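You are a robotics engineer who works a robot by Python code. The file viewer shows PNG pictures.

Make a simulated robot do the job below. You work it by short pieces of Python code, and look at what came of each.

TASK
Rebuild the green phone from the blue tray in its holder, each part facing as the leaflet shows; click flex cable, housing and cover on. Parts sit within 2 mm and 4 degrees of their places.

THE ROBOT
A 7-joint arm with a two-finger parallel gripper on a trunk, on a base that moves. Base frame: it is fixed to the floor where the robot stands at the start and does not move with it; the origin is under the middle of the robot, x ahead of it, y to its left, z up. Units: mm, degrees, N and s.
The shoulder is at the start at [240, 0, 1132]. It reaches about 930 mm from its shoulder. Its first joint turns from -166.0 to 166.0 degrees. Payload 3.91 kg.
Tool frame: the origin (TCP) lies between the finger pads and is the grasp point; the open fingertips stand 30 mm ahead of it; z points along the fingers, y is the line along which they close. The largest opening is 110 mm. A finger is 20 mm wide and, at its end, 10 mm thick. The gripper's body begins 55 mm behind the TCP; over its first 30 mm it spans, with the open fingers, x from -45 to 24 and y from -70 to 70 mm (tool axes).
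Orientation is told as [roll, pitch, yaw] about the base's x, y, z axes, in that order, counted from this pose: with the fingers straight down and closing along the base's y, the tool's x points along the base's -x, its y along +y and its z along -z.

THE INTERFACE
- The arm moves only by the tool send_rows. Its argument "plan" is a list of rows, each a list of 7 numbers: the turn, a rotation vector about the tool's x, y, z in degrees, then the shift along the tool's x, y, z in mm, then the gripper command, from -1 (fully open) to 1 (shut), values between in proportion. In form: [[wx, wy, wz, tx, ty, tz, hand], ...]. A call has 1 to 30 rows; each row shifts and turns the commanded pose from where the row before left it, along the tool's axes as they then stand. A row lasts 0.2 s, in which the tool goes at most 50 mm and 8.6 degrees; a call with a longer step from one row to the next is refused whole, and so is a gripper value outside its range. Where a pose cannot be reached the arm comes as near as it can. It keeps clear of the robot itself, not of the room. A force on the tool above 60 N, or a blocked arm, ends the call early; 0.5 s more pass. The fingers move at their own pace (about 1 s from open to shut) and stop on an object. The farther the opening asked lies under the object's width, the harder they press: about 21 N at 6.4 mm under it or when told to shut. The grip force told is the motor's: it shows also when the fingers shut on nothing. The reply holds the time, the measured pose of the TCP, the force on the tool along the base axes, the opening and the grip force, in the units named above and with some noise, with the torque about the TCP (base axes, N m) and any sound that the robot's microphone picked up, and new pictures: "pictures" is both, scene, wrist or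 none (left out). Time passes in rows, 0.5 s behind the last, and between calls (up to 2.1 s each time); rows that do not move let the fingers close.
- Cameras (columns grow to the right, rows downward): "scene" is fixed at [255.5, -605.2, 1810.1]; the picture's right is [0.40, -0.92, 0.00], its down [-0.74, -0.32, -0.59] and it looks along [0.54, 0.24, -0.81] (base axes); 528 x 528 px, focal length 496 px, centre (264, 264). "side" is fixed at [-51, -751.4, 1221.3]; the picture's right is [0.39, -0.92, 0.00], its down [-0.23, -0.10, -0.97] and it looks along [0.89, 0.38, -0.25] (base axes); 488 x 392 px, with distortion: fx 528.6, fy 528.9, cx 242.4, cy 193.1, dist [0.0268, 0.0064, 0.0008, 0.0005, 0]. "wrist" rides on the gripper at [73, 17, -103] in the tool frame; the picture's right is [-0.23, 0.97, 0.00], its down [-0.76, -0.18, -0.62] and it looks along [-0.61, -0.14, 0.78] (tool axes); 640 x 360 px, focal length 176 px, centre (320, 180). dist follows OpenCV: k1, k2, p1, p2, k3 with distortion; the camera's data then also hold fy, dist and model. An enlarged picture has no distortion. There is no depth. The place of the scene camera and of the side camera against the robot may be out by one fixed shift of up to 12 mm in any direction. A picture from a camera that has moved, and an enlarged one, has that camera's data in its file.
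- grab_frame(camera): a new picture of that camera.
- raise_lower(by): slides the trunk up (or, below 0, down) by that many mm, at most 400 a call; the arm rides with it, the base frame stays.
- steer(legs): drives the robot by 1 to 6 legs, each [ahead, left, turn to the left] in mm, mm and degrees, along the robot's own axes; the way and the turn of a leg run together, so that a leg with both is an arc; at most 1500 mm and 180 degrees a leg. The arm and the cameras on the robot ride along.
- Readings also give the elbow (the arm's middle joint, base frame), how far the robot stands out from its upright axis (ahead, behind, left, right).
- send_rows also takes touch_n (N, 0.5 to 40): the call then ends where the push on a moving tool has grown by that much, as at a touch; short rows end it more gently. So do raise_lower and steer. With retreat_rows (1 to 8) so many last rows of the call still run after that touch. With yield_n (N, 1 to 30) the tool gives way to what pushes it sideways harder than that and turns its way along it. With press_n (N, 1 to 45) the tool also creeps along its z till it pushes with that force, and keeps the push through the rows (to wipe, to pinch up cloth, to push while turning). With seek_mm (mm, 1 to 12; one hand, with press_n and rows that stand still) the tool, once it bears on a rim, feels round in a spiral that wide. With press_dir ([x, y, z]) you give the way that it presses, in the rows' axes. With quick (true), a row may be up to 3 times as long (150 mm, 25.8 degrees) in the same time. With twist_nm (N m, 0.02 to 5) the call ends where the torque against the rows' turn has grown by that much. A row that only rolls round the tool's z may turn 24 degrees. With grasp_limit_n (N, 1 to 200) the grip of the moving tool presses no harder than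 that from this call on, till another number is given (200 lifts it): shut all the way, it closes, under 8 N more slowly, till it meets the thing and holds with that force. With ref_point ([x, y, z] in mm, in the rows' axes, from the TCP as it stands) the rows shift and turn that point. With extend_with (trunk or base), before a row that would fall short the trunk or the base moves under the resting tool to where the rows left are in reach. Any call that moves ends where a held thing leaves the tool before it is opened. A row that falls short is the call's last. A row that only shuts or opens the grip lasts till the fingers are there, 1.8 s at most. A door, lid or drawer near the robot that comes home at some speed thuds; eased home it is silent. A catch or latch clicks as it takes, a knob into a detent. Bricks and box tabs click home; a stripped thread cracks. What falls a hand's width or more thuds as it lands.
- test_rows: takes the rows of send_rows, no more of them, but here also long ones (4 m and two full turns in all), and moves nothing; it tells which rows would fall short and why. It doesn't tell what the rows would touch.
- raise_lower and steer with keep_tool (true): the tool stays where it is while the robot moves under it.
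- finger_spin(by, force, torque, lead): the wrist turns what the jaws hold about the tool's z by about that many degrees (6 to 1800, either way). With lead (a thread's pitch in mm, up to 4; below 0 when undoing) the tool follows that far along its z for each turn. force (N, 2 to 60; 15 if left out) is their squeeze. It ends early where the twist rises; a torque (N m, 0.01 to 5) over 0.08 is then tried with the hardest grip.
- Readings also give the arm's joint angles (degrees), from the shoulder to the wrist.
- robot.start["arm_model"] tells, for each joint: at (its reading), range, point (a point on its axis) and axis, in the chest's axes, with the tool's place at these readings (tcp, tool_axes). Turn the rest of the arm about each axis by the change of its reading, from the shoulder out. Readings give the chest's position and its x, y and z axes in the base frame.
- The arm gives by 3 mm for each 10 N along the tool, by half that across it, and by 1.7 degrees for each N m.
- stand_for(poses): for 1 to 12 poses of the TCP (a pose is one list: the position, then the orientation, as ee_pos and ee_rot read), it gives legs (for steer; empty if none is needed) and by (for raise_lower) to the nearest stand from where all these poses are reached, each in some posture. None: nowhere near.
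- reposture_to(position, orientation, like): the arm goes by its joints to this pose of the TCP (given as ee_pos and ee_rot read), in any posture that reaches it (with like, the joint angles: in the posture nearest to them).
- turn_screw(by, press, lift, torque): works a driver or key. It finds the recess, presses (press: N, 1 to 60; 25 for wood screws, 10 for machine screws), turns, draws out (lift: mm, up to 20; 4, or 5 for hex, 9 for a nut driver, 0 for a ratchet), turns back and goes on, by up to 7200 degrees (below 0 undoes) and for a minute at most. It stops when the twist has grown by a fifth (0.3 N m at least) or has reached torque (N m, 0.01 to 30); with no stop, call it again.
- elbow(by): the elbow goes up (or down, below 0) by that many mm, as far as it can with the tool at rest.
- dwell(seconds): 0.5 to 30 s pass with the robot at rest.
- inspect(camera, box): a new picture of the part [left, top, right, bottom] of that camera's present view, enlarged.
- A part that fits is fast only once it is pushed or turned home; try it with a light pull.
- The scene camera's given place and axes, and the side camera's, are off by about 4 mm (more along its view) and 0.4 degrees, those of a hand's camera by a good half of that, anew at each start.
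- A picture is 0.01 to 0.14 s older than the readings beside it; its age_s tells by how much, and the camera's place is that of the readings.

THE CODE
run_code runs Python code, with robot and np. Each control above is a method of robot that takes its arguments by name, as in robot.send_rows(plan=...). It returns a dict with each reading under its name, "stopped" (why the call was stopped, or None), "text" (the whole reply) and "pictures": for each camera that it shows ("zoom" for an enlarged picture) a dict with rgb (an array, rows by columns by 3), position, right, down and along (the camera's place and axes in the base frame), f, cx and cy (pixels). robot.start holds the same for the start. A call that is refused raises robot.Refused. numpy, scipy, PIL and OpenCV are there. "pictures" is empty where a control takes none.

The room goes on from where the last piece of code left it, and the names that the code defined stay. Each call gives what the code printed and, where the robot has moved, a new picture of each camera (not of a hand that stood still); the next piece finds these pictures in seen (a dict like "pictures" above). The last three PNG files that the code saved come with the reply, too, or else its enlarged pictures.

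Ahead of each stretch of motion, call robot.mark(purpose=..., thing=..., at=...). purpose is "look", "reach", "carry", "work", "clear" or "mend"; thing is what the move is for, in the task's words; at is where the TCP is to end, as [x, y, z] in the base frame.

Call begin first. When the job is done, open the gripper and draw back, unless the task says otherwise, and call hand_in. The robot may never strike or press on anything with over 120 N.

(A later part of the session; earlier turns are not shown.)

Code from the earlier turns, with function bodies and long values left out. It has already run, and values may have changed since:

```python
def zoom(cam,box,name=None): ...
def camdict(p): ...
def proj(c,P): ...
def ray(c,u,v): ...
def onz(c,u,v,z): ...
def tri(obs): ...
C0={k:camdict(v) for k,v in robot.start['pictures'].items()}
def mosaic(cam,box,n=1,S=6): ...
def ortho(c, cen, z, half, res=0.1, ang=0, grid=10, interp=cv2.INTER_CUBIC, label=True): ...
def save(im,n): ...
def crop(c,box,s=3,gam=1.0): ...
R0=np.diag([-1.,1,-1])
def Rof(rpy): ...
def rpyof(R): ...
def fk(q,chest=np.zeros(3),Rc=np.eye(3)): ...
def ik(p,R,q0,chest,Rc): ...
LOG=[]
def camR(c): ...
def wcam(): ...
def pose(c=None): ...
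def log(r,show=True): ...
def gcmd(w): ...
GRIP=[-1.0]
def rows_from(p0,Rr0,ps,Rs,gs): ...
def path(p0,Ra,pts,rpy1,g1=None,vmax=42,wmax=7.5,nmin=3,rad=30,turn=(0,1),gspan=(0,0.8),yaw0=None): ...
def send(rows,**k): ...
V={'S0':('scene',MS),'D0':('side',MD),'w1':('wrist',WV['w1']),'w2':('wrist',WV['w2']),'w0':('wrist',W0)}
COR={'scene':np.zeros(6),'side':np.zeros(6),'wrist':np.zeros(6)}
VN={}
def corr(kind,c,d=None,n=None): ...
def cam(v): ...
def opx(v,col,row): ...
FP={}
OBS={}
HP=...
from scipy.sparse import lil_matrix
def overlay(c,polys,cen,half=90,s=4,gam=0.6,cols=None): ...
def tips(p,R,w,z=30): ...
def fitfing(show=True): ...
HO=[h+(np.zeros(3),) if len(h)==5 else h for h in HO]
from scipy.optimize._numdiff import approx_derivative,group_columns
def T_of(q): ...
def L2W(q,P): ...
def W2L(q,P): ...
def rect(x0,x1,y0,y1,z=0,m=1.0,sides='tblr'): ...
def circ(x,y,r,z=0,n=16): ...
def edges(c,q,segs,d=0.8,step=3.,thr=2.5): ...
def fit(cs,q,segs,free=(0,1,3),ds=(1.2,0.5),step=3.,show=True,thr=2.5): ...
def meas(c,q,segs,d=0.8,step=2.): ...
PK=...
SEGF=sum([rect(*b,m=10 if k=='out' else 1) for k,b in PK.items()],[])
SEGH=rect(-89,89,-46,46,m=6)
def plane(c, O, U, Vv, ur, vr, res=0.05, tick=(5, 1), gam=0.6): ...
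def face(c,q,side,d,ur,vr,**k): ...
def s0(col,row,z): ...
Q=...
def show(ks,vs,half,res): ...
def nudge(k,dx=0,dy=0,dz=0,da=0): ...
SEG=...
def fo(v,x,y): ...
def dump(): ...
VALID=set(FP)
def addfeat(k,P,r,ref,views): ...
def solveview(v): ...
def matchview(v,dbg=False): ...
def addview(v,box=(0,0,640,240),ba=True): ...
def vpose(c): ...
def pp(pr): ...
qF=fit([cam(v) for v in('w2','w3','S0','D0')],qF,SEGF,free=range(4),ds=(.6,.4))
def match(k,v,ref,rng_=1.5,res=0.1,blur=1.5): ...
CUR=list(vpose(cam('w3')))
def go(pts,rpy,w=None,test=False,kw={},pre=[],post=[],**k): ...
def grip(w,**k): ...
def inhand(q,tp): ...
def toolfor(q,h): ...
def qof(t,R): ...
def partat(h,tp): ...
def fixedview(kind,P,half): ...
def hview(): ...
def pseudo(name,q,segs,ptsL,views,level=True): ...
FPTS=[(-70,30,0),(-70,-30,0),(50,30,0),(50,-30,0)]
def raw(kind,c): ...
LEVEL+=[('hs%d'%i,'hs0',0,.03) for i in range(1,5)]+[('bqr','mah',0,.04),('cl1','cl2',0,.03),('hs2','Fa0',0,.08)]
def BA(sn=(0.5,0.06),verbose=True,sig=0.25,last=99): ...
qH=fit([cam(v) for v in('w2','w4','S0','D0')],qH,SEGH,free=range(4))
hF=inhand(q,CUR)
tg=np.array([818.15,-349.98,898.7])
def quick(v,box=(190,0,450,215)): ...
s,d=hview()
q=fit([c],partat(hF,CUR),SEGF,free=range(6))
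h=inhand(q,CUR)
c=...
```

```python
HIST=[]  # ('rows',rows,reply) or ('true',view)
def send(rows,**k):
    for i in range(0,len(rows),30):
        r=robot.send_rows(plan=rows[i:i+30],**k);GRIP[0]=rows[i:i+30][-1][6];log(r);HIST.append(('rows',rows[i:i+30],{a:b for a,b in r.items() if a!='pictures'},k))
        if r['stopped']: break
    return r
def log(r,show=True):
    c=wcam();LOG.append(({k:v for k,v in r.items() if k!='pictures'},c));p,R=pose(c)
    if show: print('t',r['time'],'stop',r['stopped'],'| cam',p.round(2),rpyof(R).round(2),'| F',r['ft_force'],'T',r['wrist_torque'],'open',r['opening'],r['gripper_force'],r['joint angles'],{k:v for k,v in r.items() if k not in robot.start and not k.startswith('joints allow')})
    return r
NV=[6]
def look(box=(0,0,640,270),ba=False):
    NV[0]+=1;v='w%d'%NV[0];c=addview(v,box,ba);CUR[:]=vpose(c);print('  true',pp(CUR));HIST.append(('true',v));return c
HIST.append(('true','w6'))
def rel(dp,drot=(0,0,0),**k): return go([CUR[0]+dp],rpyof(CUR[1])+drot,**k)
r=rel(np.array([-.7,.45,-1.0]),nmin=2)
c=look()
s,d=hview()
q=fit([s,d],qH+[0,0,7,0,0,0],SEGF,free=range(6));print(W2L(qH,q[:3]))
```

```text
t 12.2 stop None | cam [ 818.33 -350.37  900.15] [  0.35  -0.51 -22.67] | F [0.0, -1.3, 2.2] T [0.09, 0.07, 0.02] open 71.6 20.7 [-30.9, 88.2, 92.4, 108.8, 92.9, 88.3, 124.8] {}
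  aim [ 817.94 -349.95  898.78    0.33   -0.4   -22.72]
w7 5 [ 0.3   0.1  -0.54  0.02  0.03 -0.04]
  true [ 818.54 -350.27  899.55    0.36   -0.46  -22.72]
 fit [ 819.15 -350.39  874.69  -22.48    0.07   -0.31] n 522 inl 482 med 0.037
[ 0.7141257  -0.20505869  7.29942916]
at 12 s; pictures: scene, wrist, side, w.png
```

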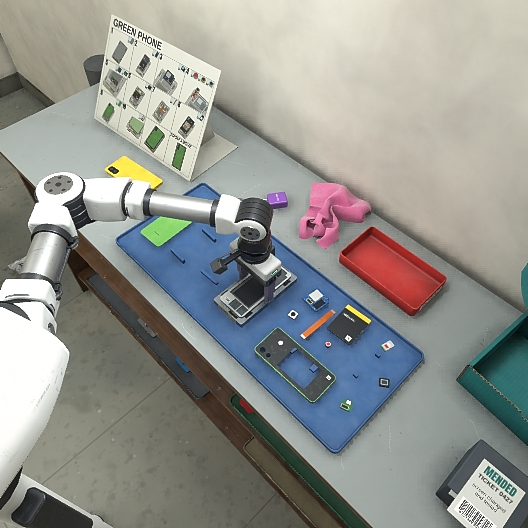

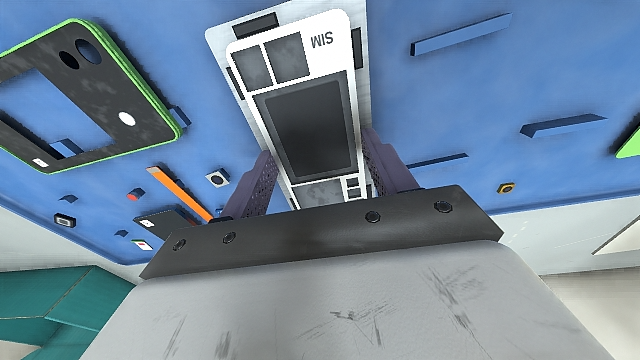

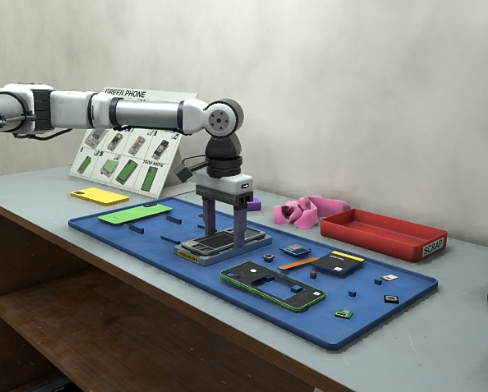

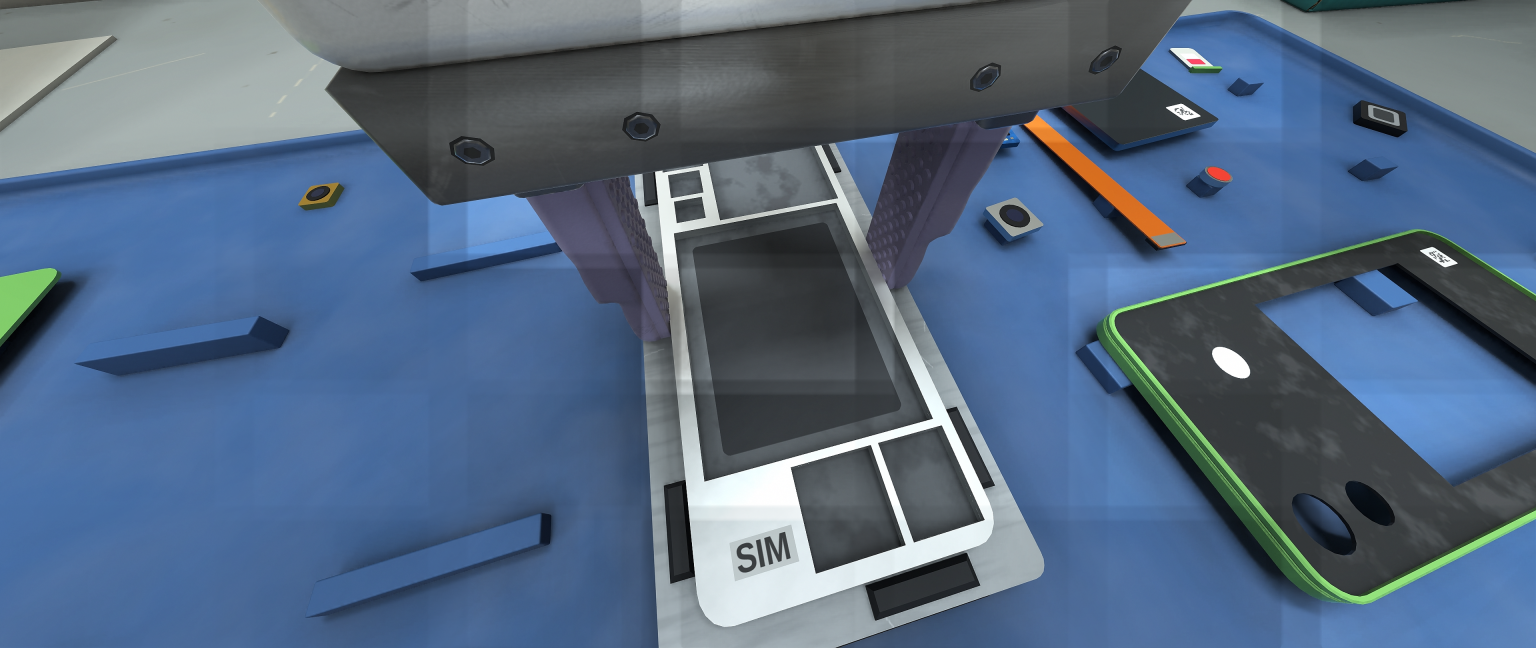

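```python
r=rel(np.array([-.6,.3,0.1]),nmin=1)
s,d=hview()
q=fit([s,d],qH+[0,0,7,0,0,0],SEGF,free=range(6));print(W2L(qH,q[:3]))
save(crop(d,(0,0,672,384),1),'a.png')
```

```text
t 12.5 stop None | cam [ 818.09 -349.93  899.84] [  0.35  -0.35 -22.66] | F [0.8, -0.7, 1.1] T [0.06, 0.08, 0.01] open 71.6 21.2 [-30.9, 88.2, 92.4, 108.7, 92.8, 88.3, 124.8] {}
  aim [ 817.94 -349.97  899.65    0.36   -0.46  -22.72]
 fit [ 818.74 -349.91  874.41  -22.46    0.08   -0.09] n 520 inl 492 med 0.033
[0.14790873 0.07954445 7.01908659]
at 13 s; pictures: scene, wrist, side, a.png
```

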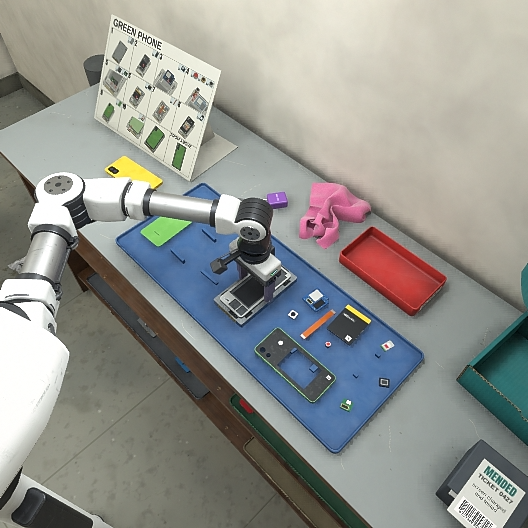

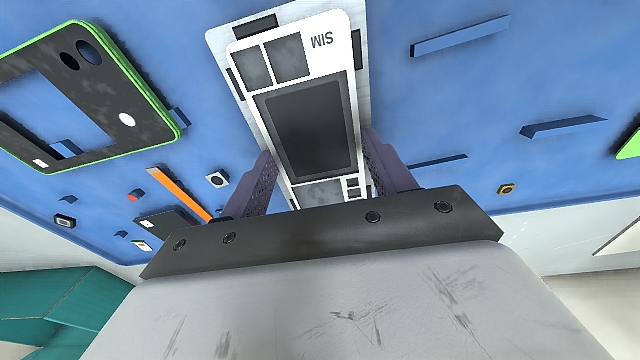

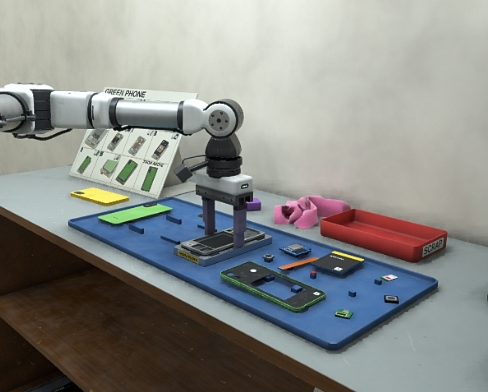

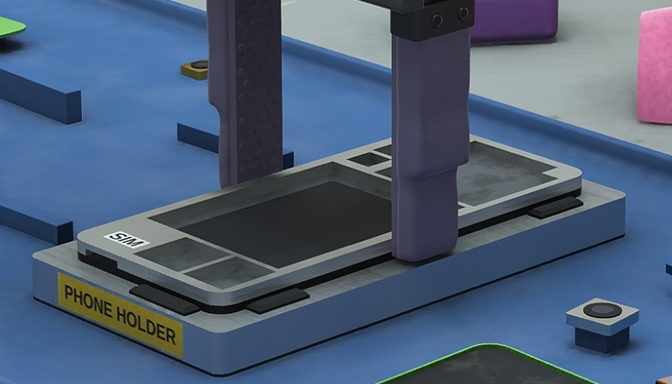

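```python
c=look()
CS=[cam(v) for v in('S0','w2','D0','w1','w5')]
def refit():
    CS=[cam(v) for v in('S0','w2','D0','w1','w5')]
    for k,vs in(('silver',[0,1,2,3,4]),('gold',[0,1,2,4]),('red',[0,1,2,3,4]),('spk',[0,1,2,3,4]),('usb',[0,2,3]),('mb',[0,1,2]),('bat',[0,1,2]),('flex',[0,1,2,3]),('simt',[0,1,2,3,4])):
        print(k,end='');Q[k]=fit([CS[i] for i in vs],Q[k],SEG[k],free=range(6) if k=='flex' else range(3) if k=='red' else range(4),ds=(1.,.6,.4),step=2)
refit()
tg=Q['mb'][:3]+[0,0,30-1.5]
robot.mark(purpose='clear',thing='phone frame',at=(CUR[0]+[0,0,25]).round(1).tolist())
r=grip(80)
robot.mark(purpose='reach',thing='main board',at=tg.round(1).tolist())
r=go([CUR[0]+[0,0,32],tg+[0,0,42],tg+[0,0,3]],[0,0,Q['mb'][3]],56,vmax=28,rad=22,turn=(.2,.8),gspan=(.3,1))
c=look(ba=True)
qm=fit([c,cam('S0'),cam('D0')],Q['mb'],SEG['mb'],free=range(4));fit([c],qm,SEG['mb'])
```

```text
w8 5 [ 0.27  0.14 -0.55  0.02  0.04 -0.03]
  true [ 818.26 -349.8   899.24    0.35   -0.3   -22.69]
silver fit [ 789.77 -451.66  863.86  -14.7     0.      0.  ] n 140 inl 137 med 0.022
gold fit [ 986.09 -214.41  856.82  -25.1     0.      0.  ] n 77 inl 73 med 0.023
red fit [ 750.47 -545.93  864.5   -22.      0.      0.  ] n 78 inl 68 med 0.047
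spk fit [ 716.94 -677.59  857.5   -76.87    0.      0.  ] n 300 inl 299 med 0.022
usb fit [ 642.36 -622.04  856.36  176.1     0.      0.  ] n 93 inl 83 med 0.032
mb fit [ 846.87 -486.27  863.32  -28.59    0.      0.  ] n 224 inl 223 med 0.029
bat fit [ 813.46 -572.12  864.52  -18.6     0.      0.  ] n 389 inl 351 med 0.028
flex fit [ 791.22 -510.18  859.4   -23.77    0.46    4.58] n 402 inl 391 med 0.058
simt fit [ 802.61 -663.83  854.96  -36.51    0.      0.  ] n 100 inl 85 med 0.054
t 13.3 stop None | cam [ 817.19 -350.    898.94] [  0.23  -0.24 -22.69] | F [0.1, -0.4, 0.1] T [0.0, -0.02, -0.01] open 79.6 0.1 [-30.9, 88.2, 92.5, 108.9, 92.9, 88.3, 124.7] {'mean force': [0.56, -0.29, 0.98]}
t 15.7 stop None | cam [ 846.   -487.07  893.28] [ -0.15   0.37 -28.91] | F [0.1, 0.6, -0.5] T [-0.01, 0.01, -0.02] open 55.7 0.1 [-8.6, 87.9, 92.0, 86.9, 91.6, 87.9, 130.5] {}
  aim [ 846.87 -486.27  894.82    0.      0.    -28.59]
scene [ 6.02  6.98 -0.73  0.13  0.14  0.44] +- [0.7  0.82 0.71 0.04 0.04 0.04]
side [ 5.61  7.27 -2.79 -0.12  0.17 -0.18] +- [0.48 0.32 0.64 0.02 0.03 0.03]
wrist [ 2.74  0.37  3.82  0.   -0.11 -0.06] +- [0.15 0.16 0.2  0.04 0.03 0.03]
w9 5 med 0.02 {} [ 0.15 -0.25  0.26 -0.02 -0.01  0.05]
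  true [ 846.2  -487.33  893.57   -0.17    0.35  -28.86]
 fit [ 846.78 -486.25  863.42  -28.61    0.      0.  ] n 149 inl 148 med 0.023
 fit [ 846.81 -486.26  863.42  -28.63    0.      0.  ] n 53 inl 53 med 0.014
at 16 s; pictures: scene, wrist, side, w.png
```

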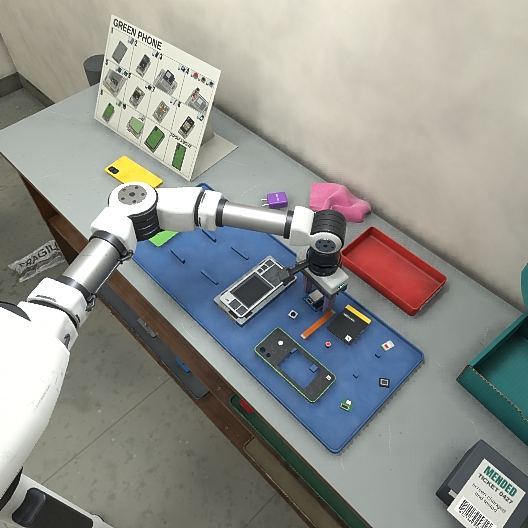

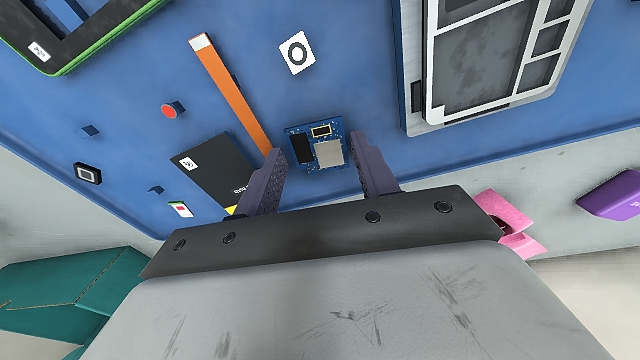

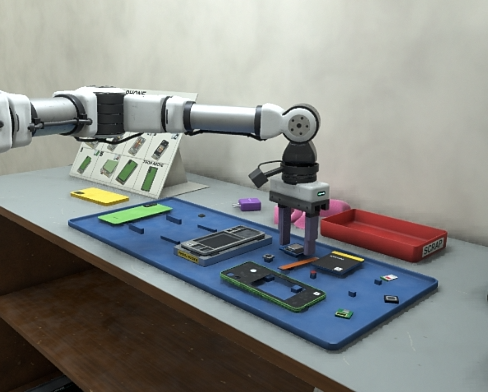

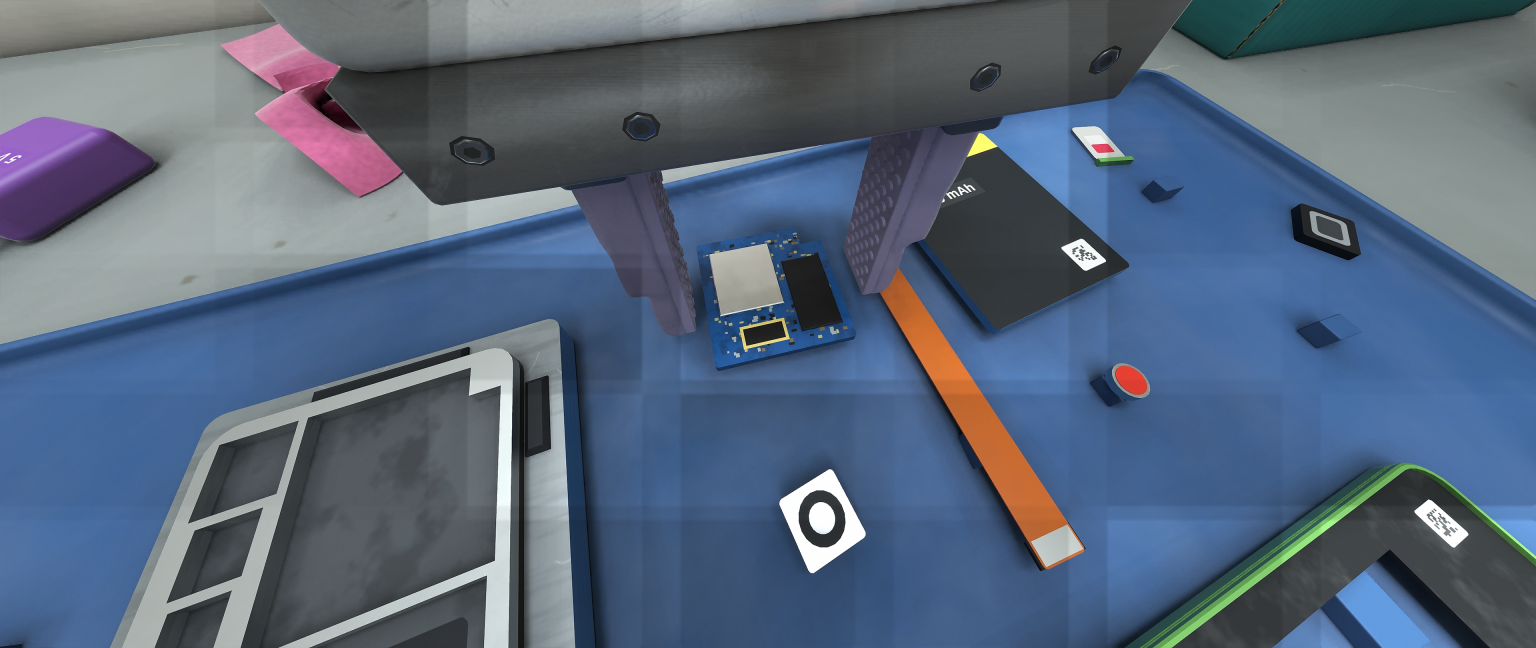

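```python
Q['mb']=qm
s,d=hview();V['S9']=('scene',raw('scene',s));V['D9']=('side',raw('side',d))
qP=fit([s,d],qH+[0,0,7,0,0,0],SEGF,free=range(6));print(W2L(qH,qP[:3]));qP=fit([s,d,c],qP*[1,1,1,1,0,0],SEGF,free=range(4))
tg=Q['mb'][:3]+[0,0,30-1.5]
r=rel(tg-CUR[0],nmin=2)
c=look()
def tipcheck(w,name='a.png'):
    d=fixedview('side',CUR[0]-[0,0,28],(40,32));T=[np.array([CUR[0]+CUR[1]@[x,sg*y,30] for x,y in((9.8,w/2+.95),(-9.8,w/2+.95),(-9.8,w/2+10),(9.8,w/2+10))]) for sg in(1,-1)]
    save(overlay(d,T,CUR[0]-[0,0,28],140,5)[350:1050],name);return d
d=tipcheck(55.7)
```

```text
fit [ 818.59 -349.91  874.44  -22.4     0.08   -0.04] n 730 inl 718 med 0.029
[0.01267658 0.01783795 7.04323914]
 fit [ 818.61 -349.93  874.45  -22.36    0.     -0.  ] n 882 inl 826 med 0.05
t 16.3 stop None | cam [ 846.2  -486.21  892.1 ] [ -0.08   0.41 -28.9 ] | F [0.1, -0.1, -0.2] T [0.02, 0.01, -0.01] open 55.7 0.0 [-8.8, 87.8, 92.1, 87.1, 91.7, 87.8, 130.5] {}
  aim [ 846.78 -486.25  891.92   -0.17    0.35  -28.86]
w10 5 [ 0.41  0.39  0.39 -0.09 -0.03  0.03]
  true [ 846.69 -485.96  892.6    -0.15    0.34  -28.87]
at 16 s; pictures: scene, wrist, side, w.png, a.png
```

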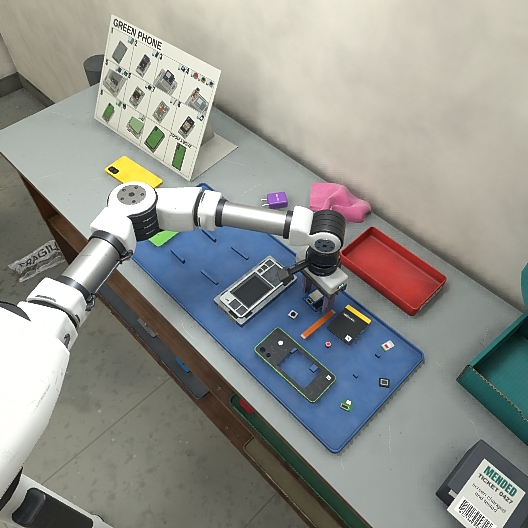

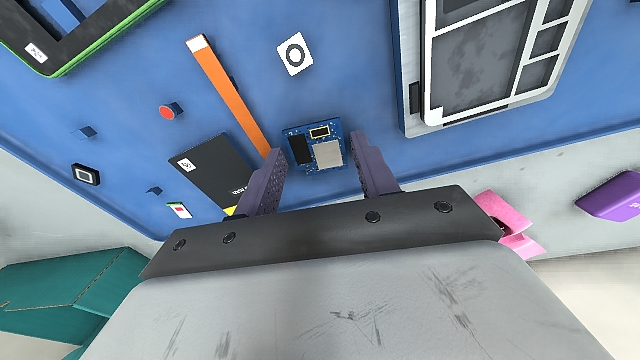

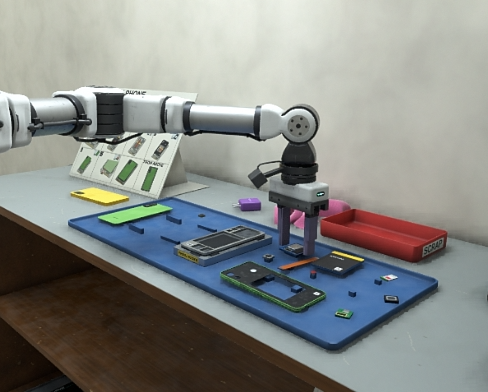

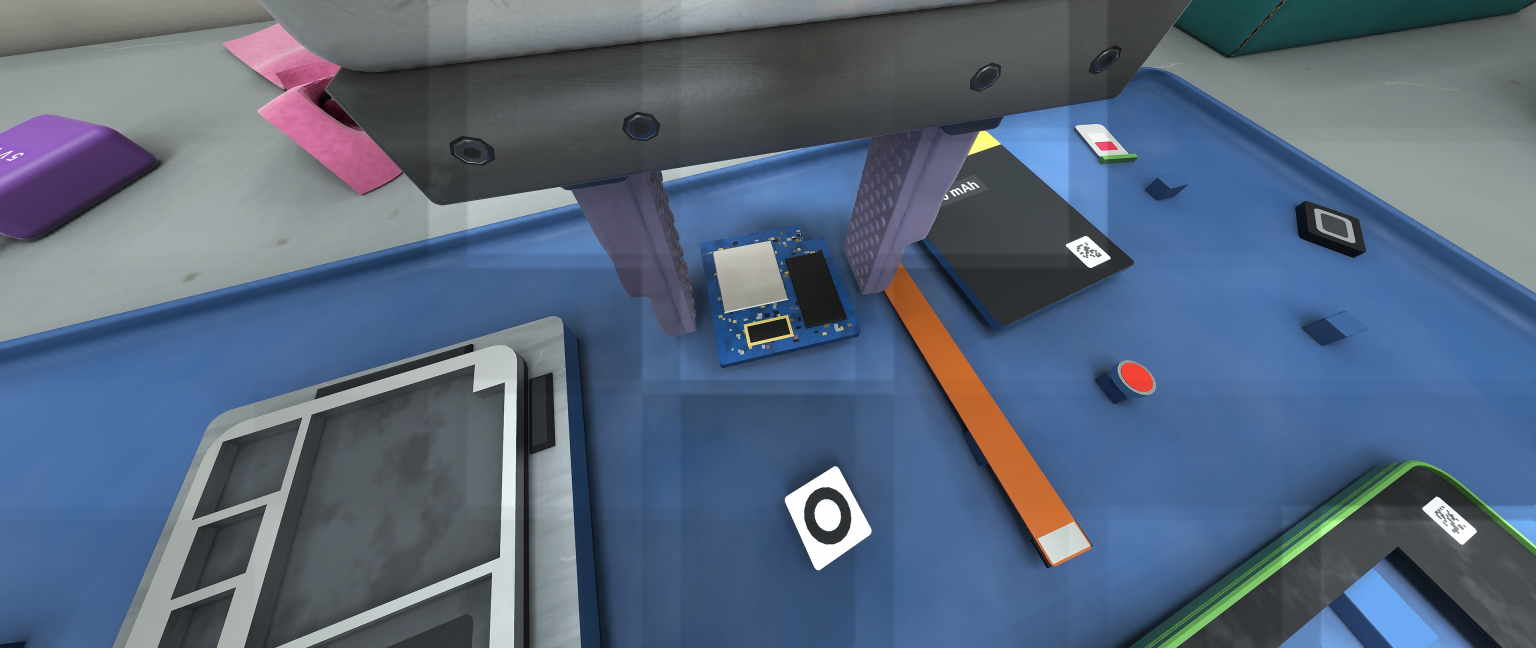

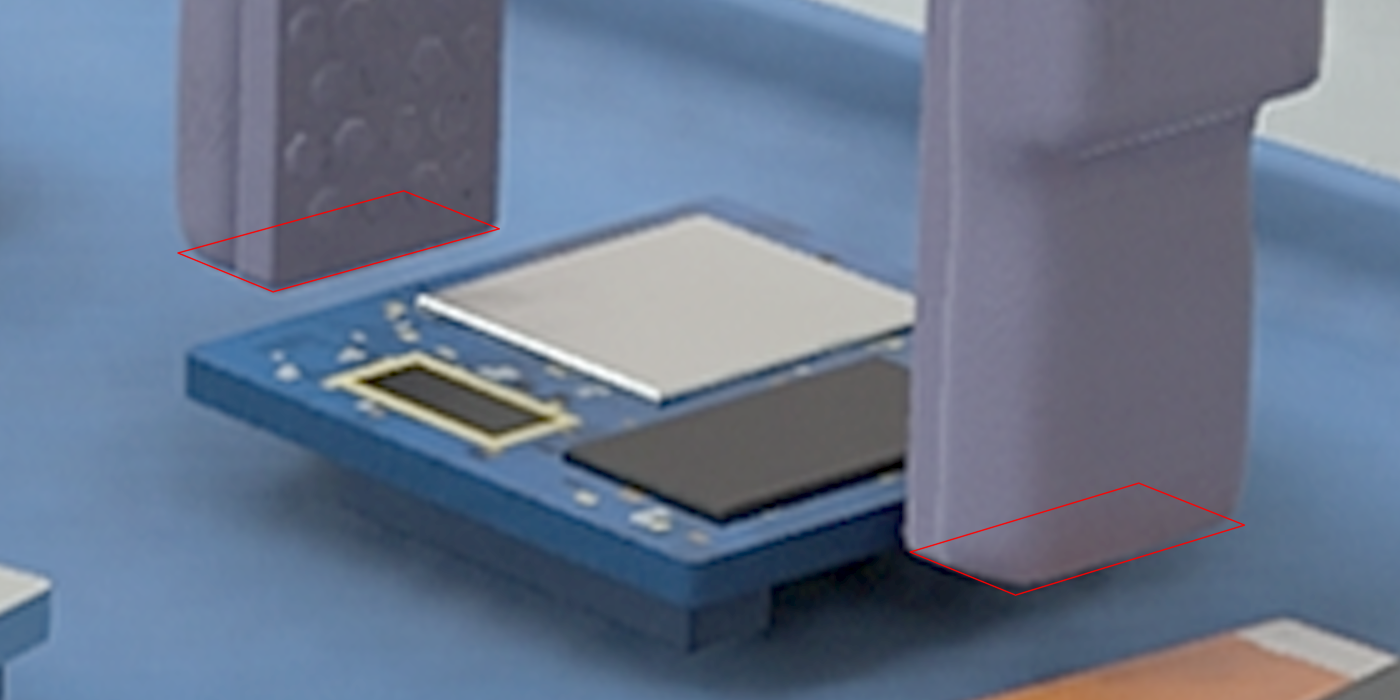

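```python
def rowrel(dp,w=None,drot=(0,0,0)):
    R=CUR[1];return [*map(float,R.T@np.array(drot,float)),*map(float,R.T@np.array(dp,float)),GRIP[0] if w is None else gcmd(w)]
r=send([rowrel([0,-.2,-.6]),rowrel([0,0,0],40)],grasp_limit_n=7.5)
VALID.discard('mbcon')
c=look()
q=fit([c],Q['mb'],SEG['mb']);fit([c],q,SEG['mb'],free=range(6))
h=inhand(q,CUR);print(qof(h[0],R0.T@h[1]))
d=tipcheck(r['opening'])
```

```text
t 17.8 stop None | cam [ 847.   -485.37  891.27] [ -0.18   0.46 -28.94] | F [1.0, 0.7, 0.5] T [0.01, -0.03, -0.03] open 45.9 6.3 [-8.7, 87.7, 92.2, 87.0, 91.8, 87.8, 130.6] {}
w11 5 [-0.34 -0.72  0.03 -0.02 -0.07  0.06]
  true [ 846.83 -486.08  891.38   -0.17    0.39  -28.89]
 fit [ 846.9  -486.24  863.42  -28.82    0.      0.  ] n 53 inl 48 med 0.01
 fit [ 846.92 -486.25  863.38  -28.84   -0.08   -0.01] n 53 inl 49 med 0.008
[-0.33744152 -0.02541562 27.95787809  0.05917256  0.16838703 -0.39167715]
at 18 s; pictures: scene, wrist, side, w.png, a.png
```

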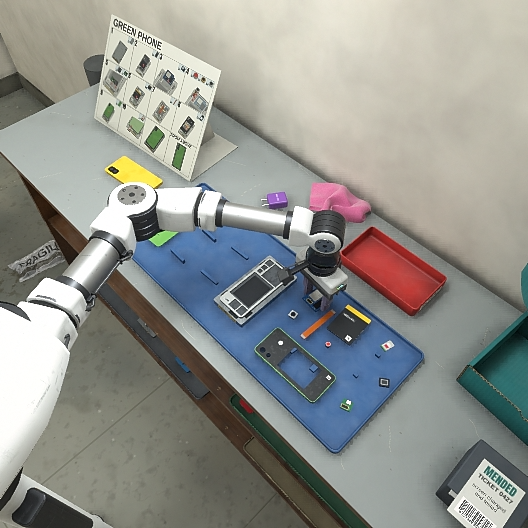

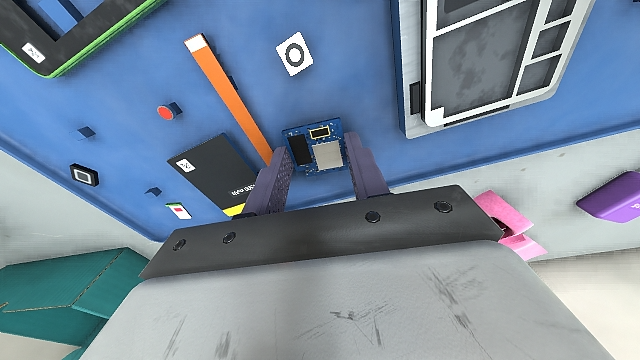

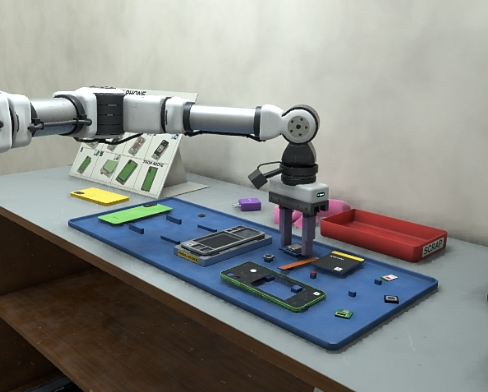

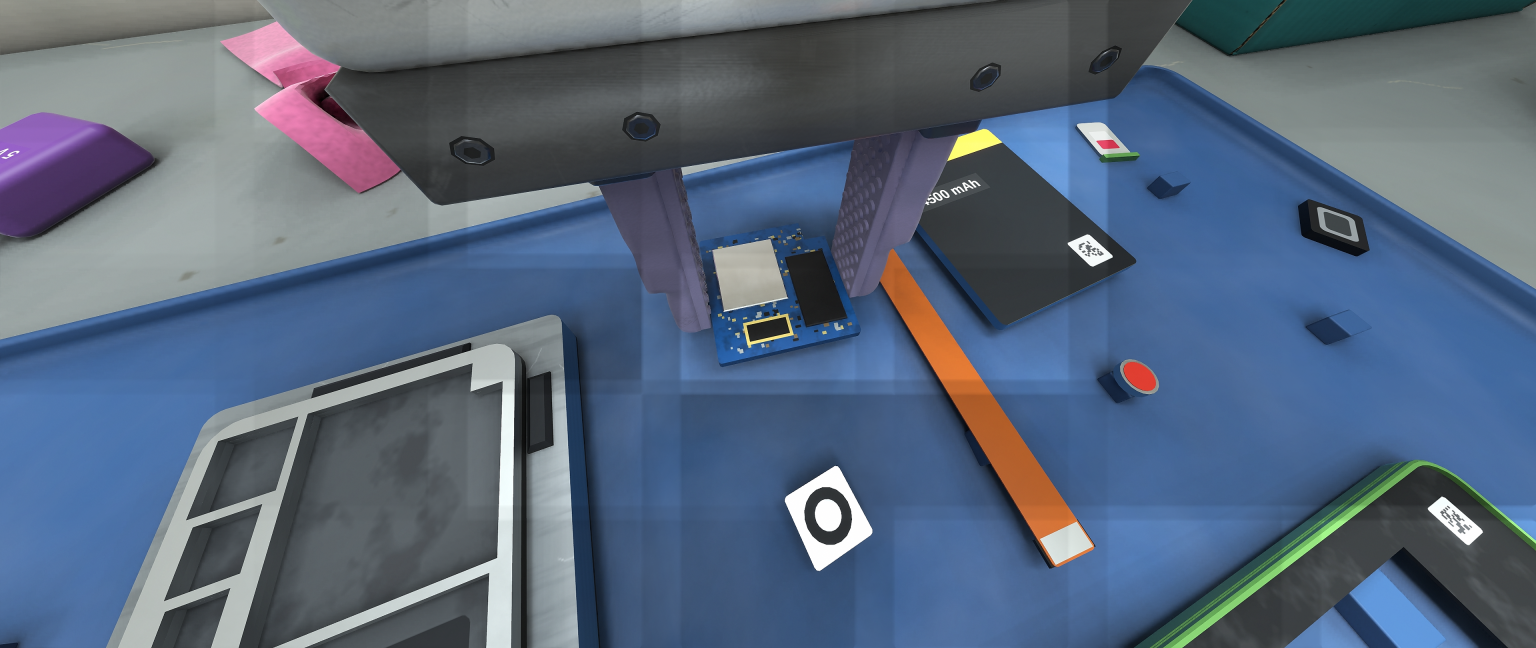

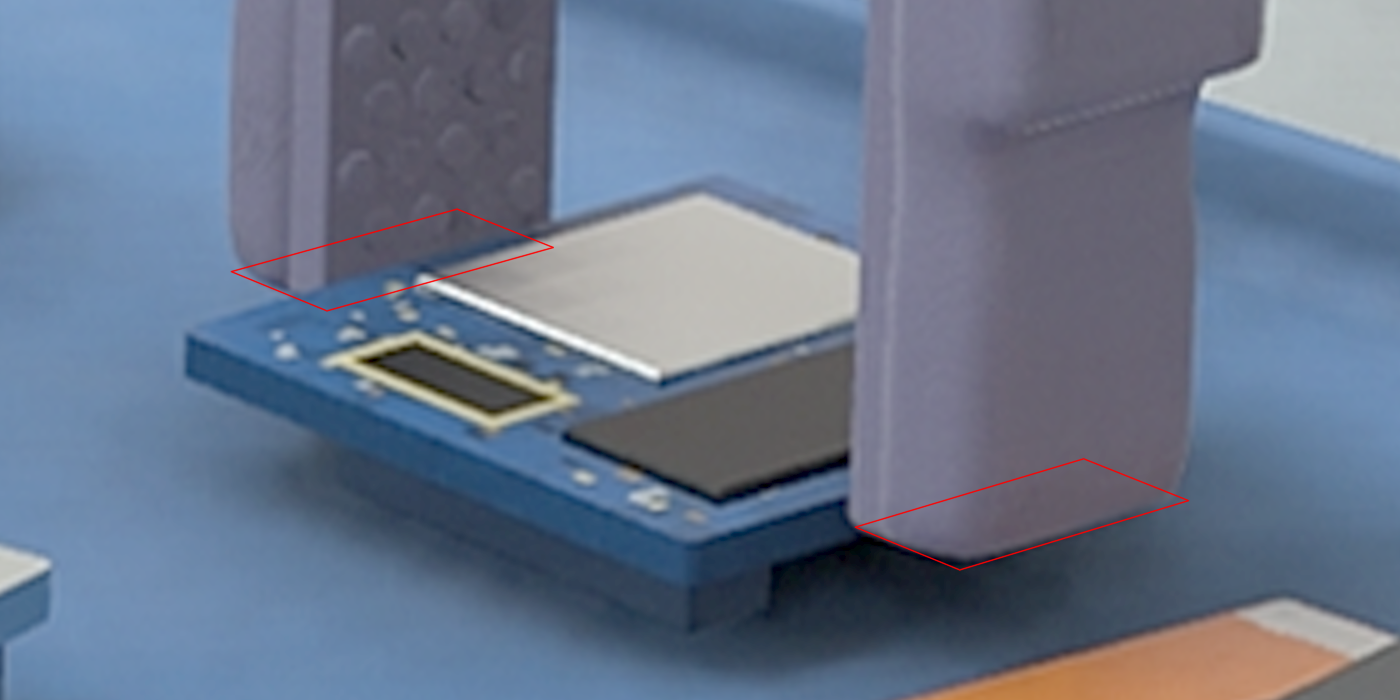

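```python
Hd=h
def seat(k,dz):
    b=PK[k];return np.r_[L2W(qP,[(b[0]+b[1])/2,(b[2]+b[3])/2,dz]),qP[3],0,0]
TH={'mb':2.8,'silver':3.4,'gold':3.4,'red':4.0,'spk':4.0,'usb':2.8,'bat':4.1}
p,e=toolfor(seat('mb',TH['mb']+2.5),Hd)
robot.mark(purpose='carry',thing='main board',at=(p-[0,0,3]).round(1).tolist())
Z=lambda n:[[0,0,0,0,0,0,GRIP[0]]]*n
r=go([CUR[0]+[0,0,42],p+[0,0,26],p],e,vmax=25,rad=22,turn=(.15,.8),post=Z(2))
def relook(k,h,sides=True):
    # true pose from the phone frame's edges; part pose in the hand from its own edges
    NV[0]+=1;v='w%d'%NV[0];V[v]=('wrist',mosaic('wrist',[0,0,640,270]));matchview(v)
    c=cam(v);qq=fit([c],qP,SEGF,free=range(4),ds=(1.2,.6,.4),show=False);print(' frame seen',(qq-qP).round(2))
    CUR[:]=vpose(c);HIST.append(('true',v));print('  true',pp(CUR))
    q0=partat(h,CUR);q=fit([c],q0,SEG[k],free=(0,1) if k=='red' else (0,1,3),ds=(.6,.4),step=2);print(' slip',(q-q0).round(2))
    b=PK[k];e=W2L(qq,q[:3])-[(b[0]+b[1])/2,(b[2]+b[3])/2,TH[k]];print(' WRIST err',e.round(2),'yaw',round(q[3]-qq[3],2),'tilt',q[4:].round(2))
    if sides:
        s=fixedview('scene',q[:3],(44,44));d=fixedview('side',q[:3],(40,32))
        qs=fit([s,d],qP,SEGF,free=range(4),ds=(.5,.4),show=False);q2=fit([s,d],q,SEG[k],free=range(3) if k=='red' else range(4),ds=(.5,.4),step=2)
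        print(' FIXED err',(W2L(qs,q2[:3])-[(b[0]+b[1])/2,(b[2]+b[3])/2,TH[k]]).round(2),'yaw',round(q2[3]-qs[3],2))
        save(np.hstack([overlay(c,[],q[:3],240,1.5,.8)[::-1,::-1],overlay(d,[],q[:3],120,3,.7)]),'a.png')
    return c,q,qq,e
c,q,qq,e=relook('mb',Hd)
```

```text
t 20.3 stop None | cam [ 861.93 -377.8   907.95] [ -0.07   0.3  -22.38] | F [-0.1, -0.8, 0.1] T [0.0, 0.04, -0.03] open 45.9 5.9 [-24.2, 88.2, 91.1, 96.9, 91.7, 89.3, 129.6] {'mean force': [0.04, -0.02, -0.23]}
  aim [ 863.68 -378.64  907.71   -0.17    0.39  -22.42]
 frame seen [-0.11  0.01  0.32  0.01  0.    0.  ]
  true [ 862.26 -378.1   907.71    0.03    0.28  -22.35]
 fit [ 862.44 -378.17  879.75  -22.32    0.19   -0.11] n 80 inl 74 med 0.013
 slip [-0.    0.01  0.   -0.03  0.    0.  ]
 WRIST err [-1.37  0.08  2.18] yaw 0.03 tilt [ 0.19 -0.11]
 fit [ 862.49 -378.14  879.67  -22.26    0.19   -0.11] n 95 inl 92 med 0.021
 FIXED err [-1.38  0.12  2.4 ] yaw 0.09
at 20 s; pictures: scene, wrist, side, a.png
```

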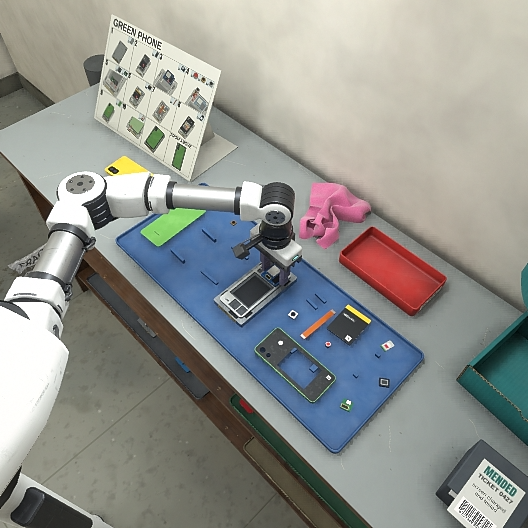

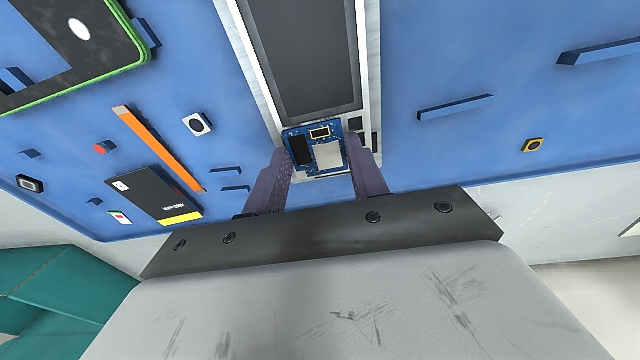

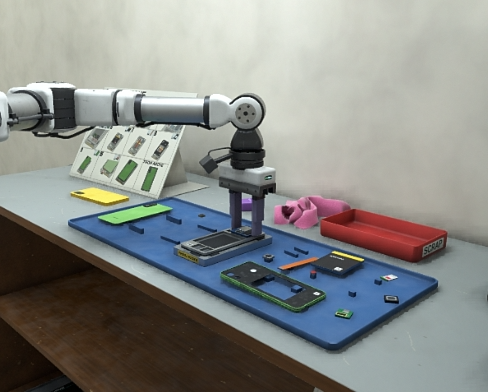

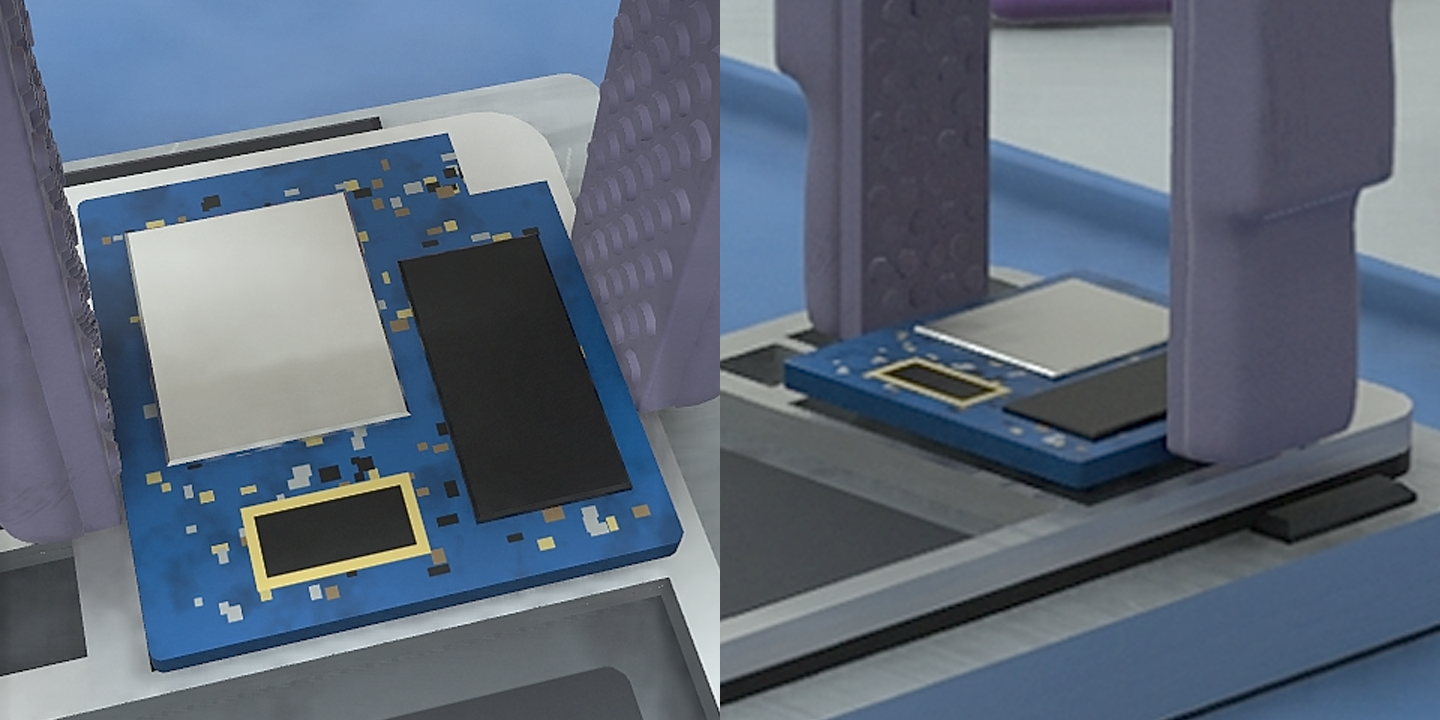

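```python
RP=T_of(qP)[1]
def fine(d,n=2,hold=2,dyaw=0,**k):
    dp=RP@np.array(d,float);print('  cmd',dp.round(2),'->',(CUR[0]+dp).round(2))
    return send([rowrel(dp/n,None,(0,0,dyaw/n))]*n+Z(hold),**k)
r=fine([1.3,-.1,-1.5])
c,q,qq,e=relook('mb',Hd)
```

```text
cmd [ 1.16 -0.59 -1.5 ] -> [ 863.42 -378.68  906.21]
t 21.2 stop None | cam [ 863.63 -378.72  907.13] [  0.12   0.34 -22.45] | F [0.0, -0.7, 0.1] T [0.04, -0.04, -0.05] open 45.9 6.1 [-24.1, 88.2, 91.1, 96.6, 91.7, 89.2, 129.8] {'mean force': [-0.14, -0.18, -0.45]}
 frame seen [ 0.01  0.09  0.55 -0.03  0.    0.  ]
  true [ 863.74 -378.67  906.93    0.07    0.29  -22.39]
 fit [ 863.93 -378.72  878.97  -22.33    0.24   -0.11] n 80 inl 72 med 0.013
 slip [ 0.    0.02  0.   -0.    0.    0.  ]
 WRIST err [0.15 0.07 1.16] yaw 0.06 tilt [ 0.24 -0.11]
 fit [ 863.81 -378.73  878.69  -22.29    0.24   -0.11] n 96 inl 92 med 0.024
 FIXED err [0.01 0.07 1.43] yaw 0.06
at 21 s; pictures: scene, wrist, side, a.png
```

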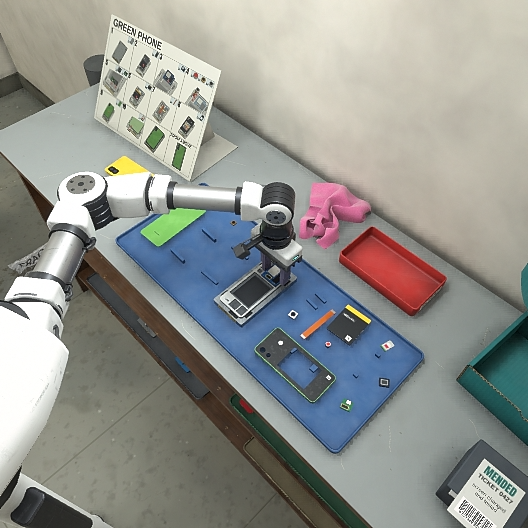

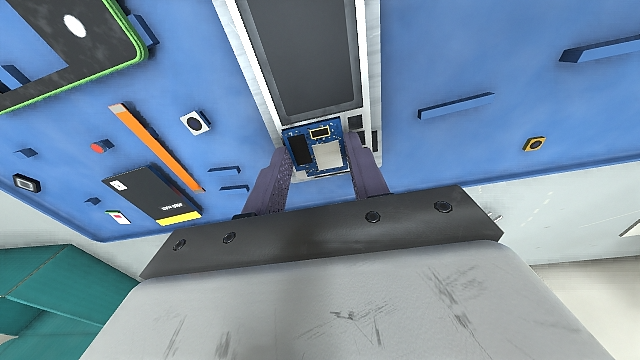

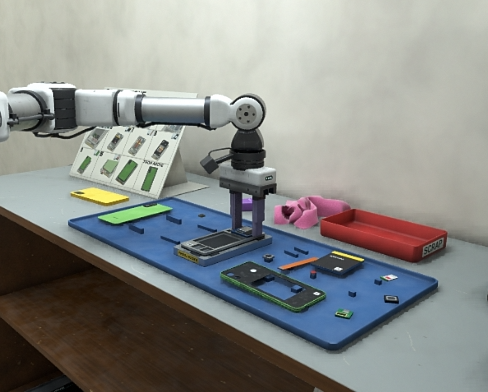

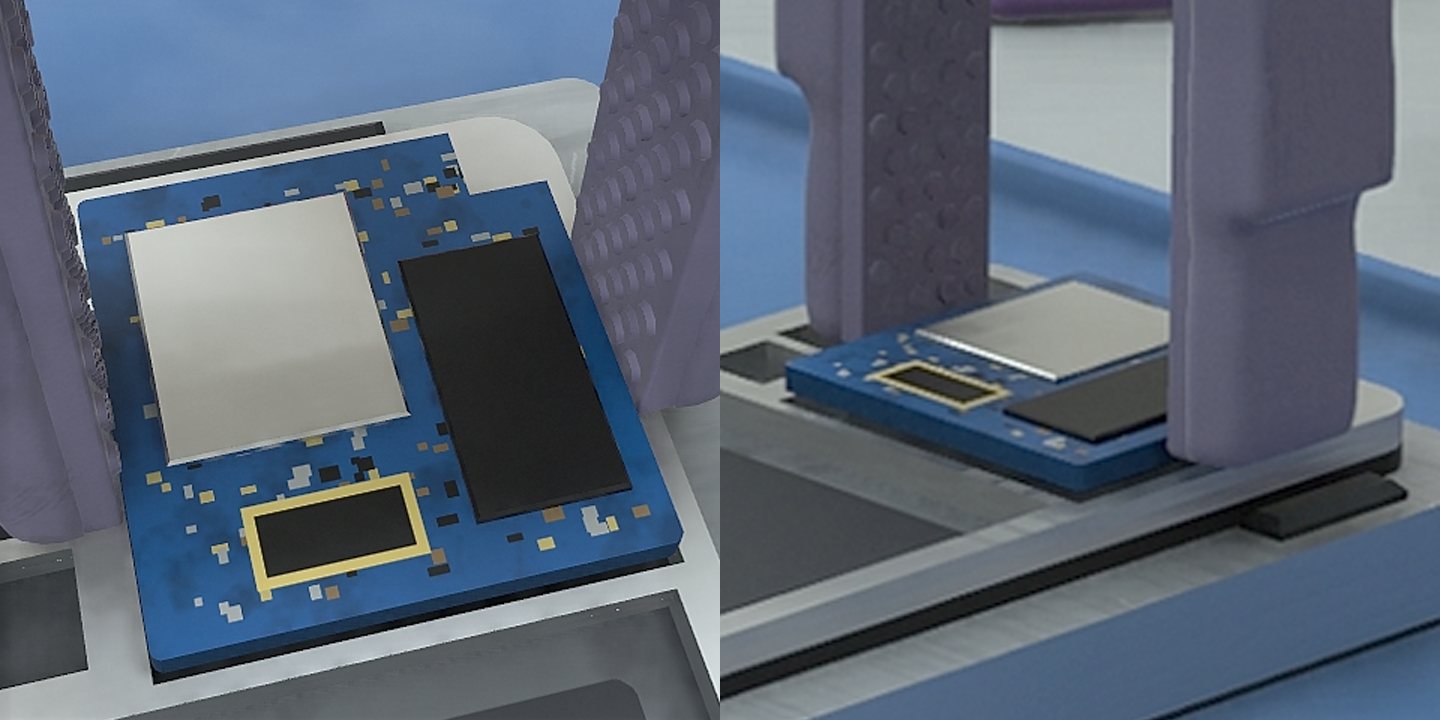

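```python
r=fine([-.05,-.05,-2.3])
c,q,qq,e=relook('mb',Hd)
```

```text
cmd [-0.07 -0.03 -2.3 ] -> [ 863.68 -378.7   904.63]
t 22.1 stop None | cam [ 862.87 -378.79  905.35] [  0.08   0.25 -22.3 ] | F [-0.3, 0.0, 0.4] T [0.02, 0.0, 0.0] open 45.9 6.4 [-24.1, 88.0, 91.3, 96.6, 91.9, 89.1, 129.8] {'mean force': [0.12, -0.36, 1.25]}
 frame seen [-0.14  0.04  0.41 -0.01  0.    0.  ]
  true [ 863.51 -378.61  904.74    0.06    0.22  -22.35]
 fit [ 863.72 -378.67  876.78  -22.3     0.23   -0.17] n 80 inl 65 med 0.011
 slip [-0.    0.02  0.   -0.01  0.    0.  ]
 WRIST err [ 0.05  0.11 -0.88] yaw 0.07 tilt [ 0.23 -0.17]
 fit [ 863.77 -378.65  876.59  -22.28    0.23   -0.17] n 102 inl 98 med 0.023
 FIXED err [-0.06  0.1  -0.62] yaw 0.06
at 22 s; pictures: scene, wrist, side, a.png
```

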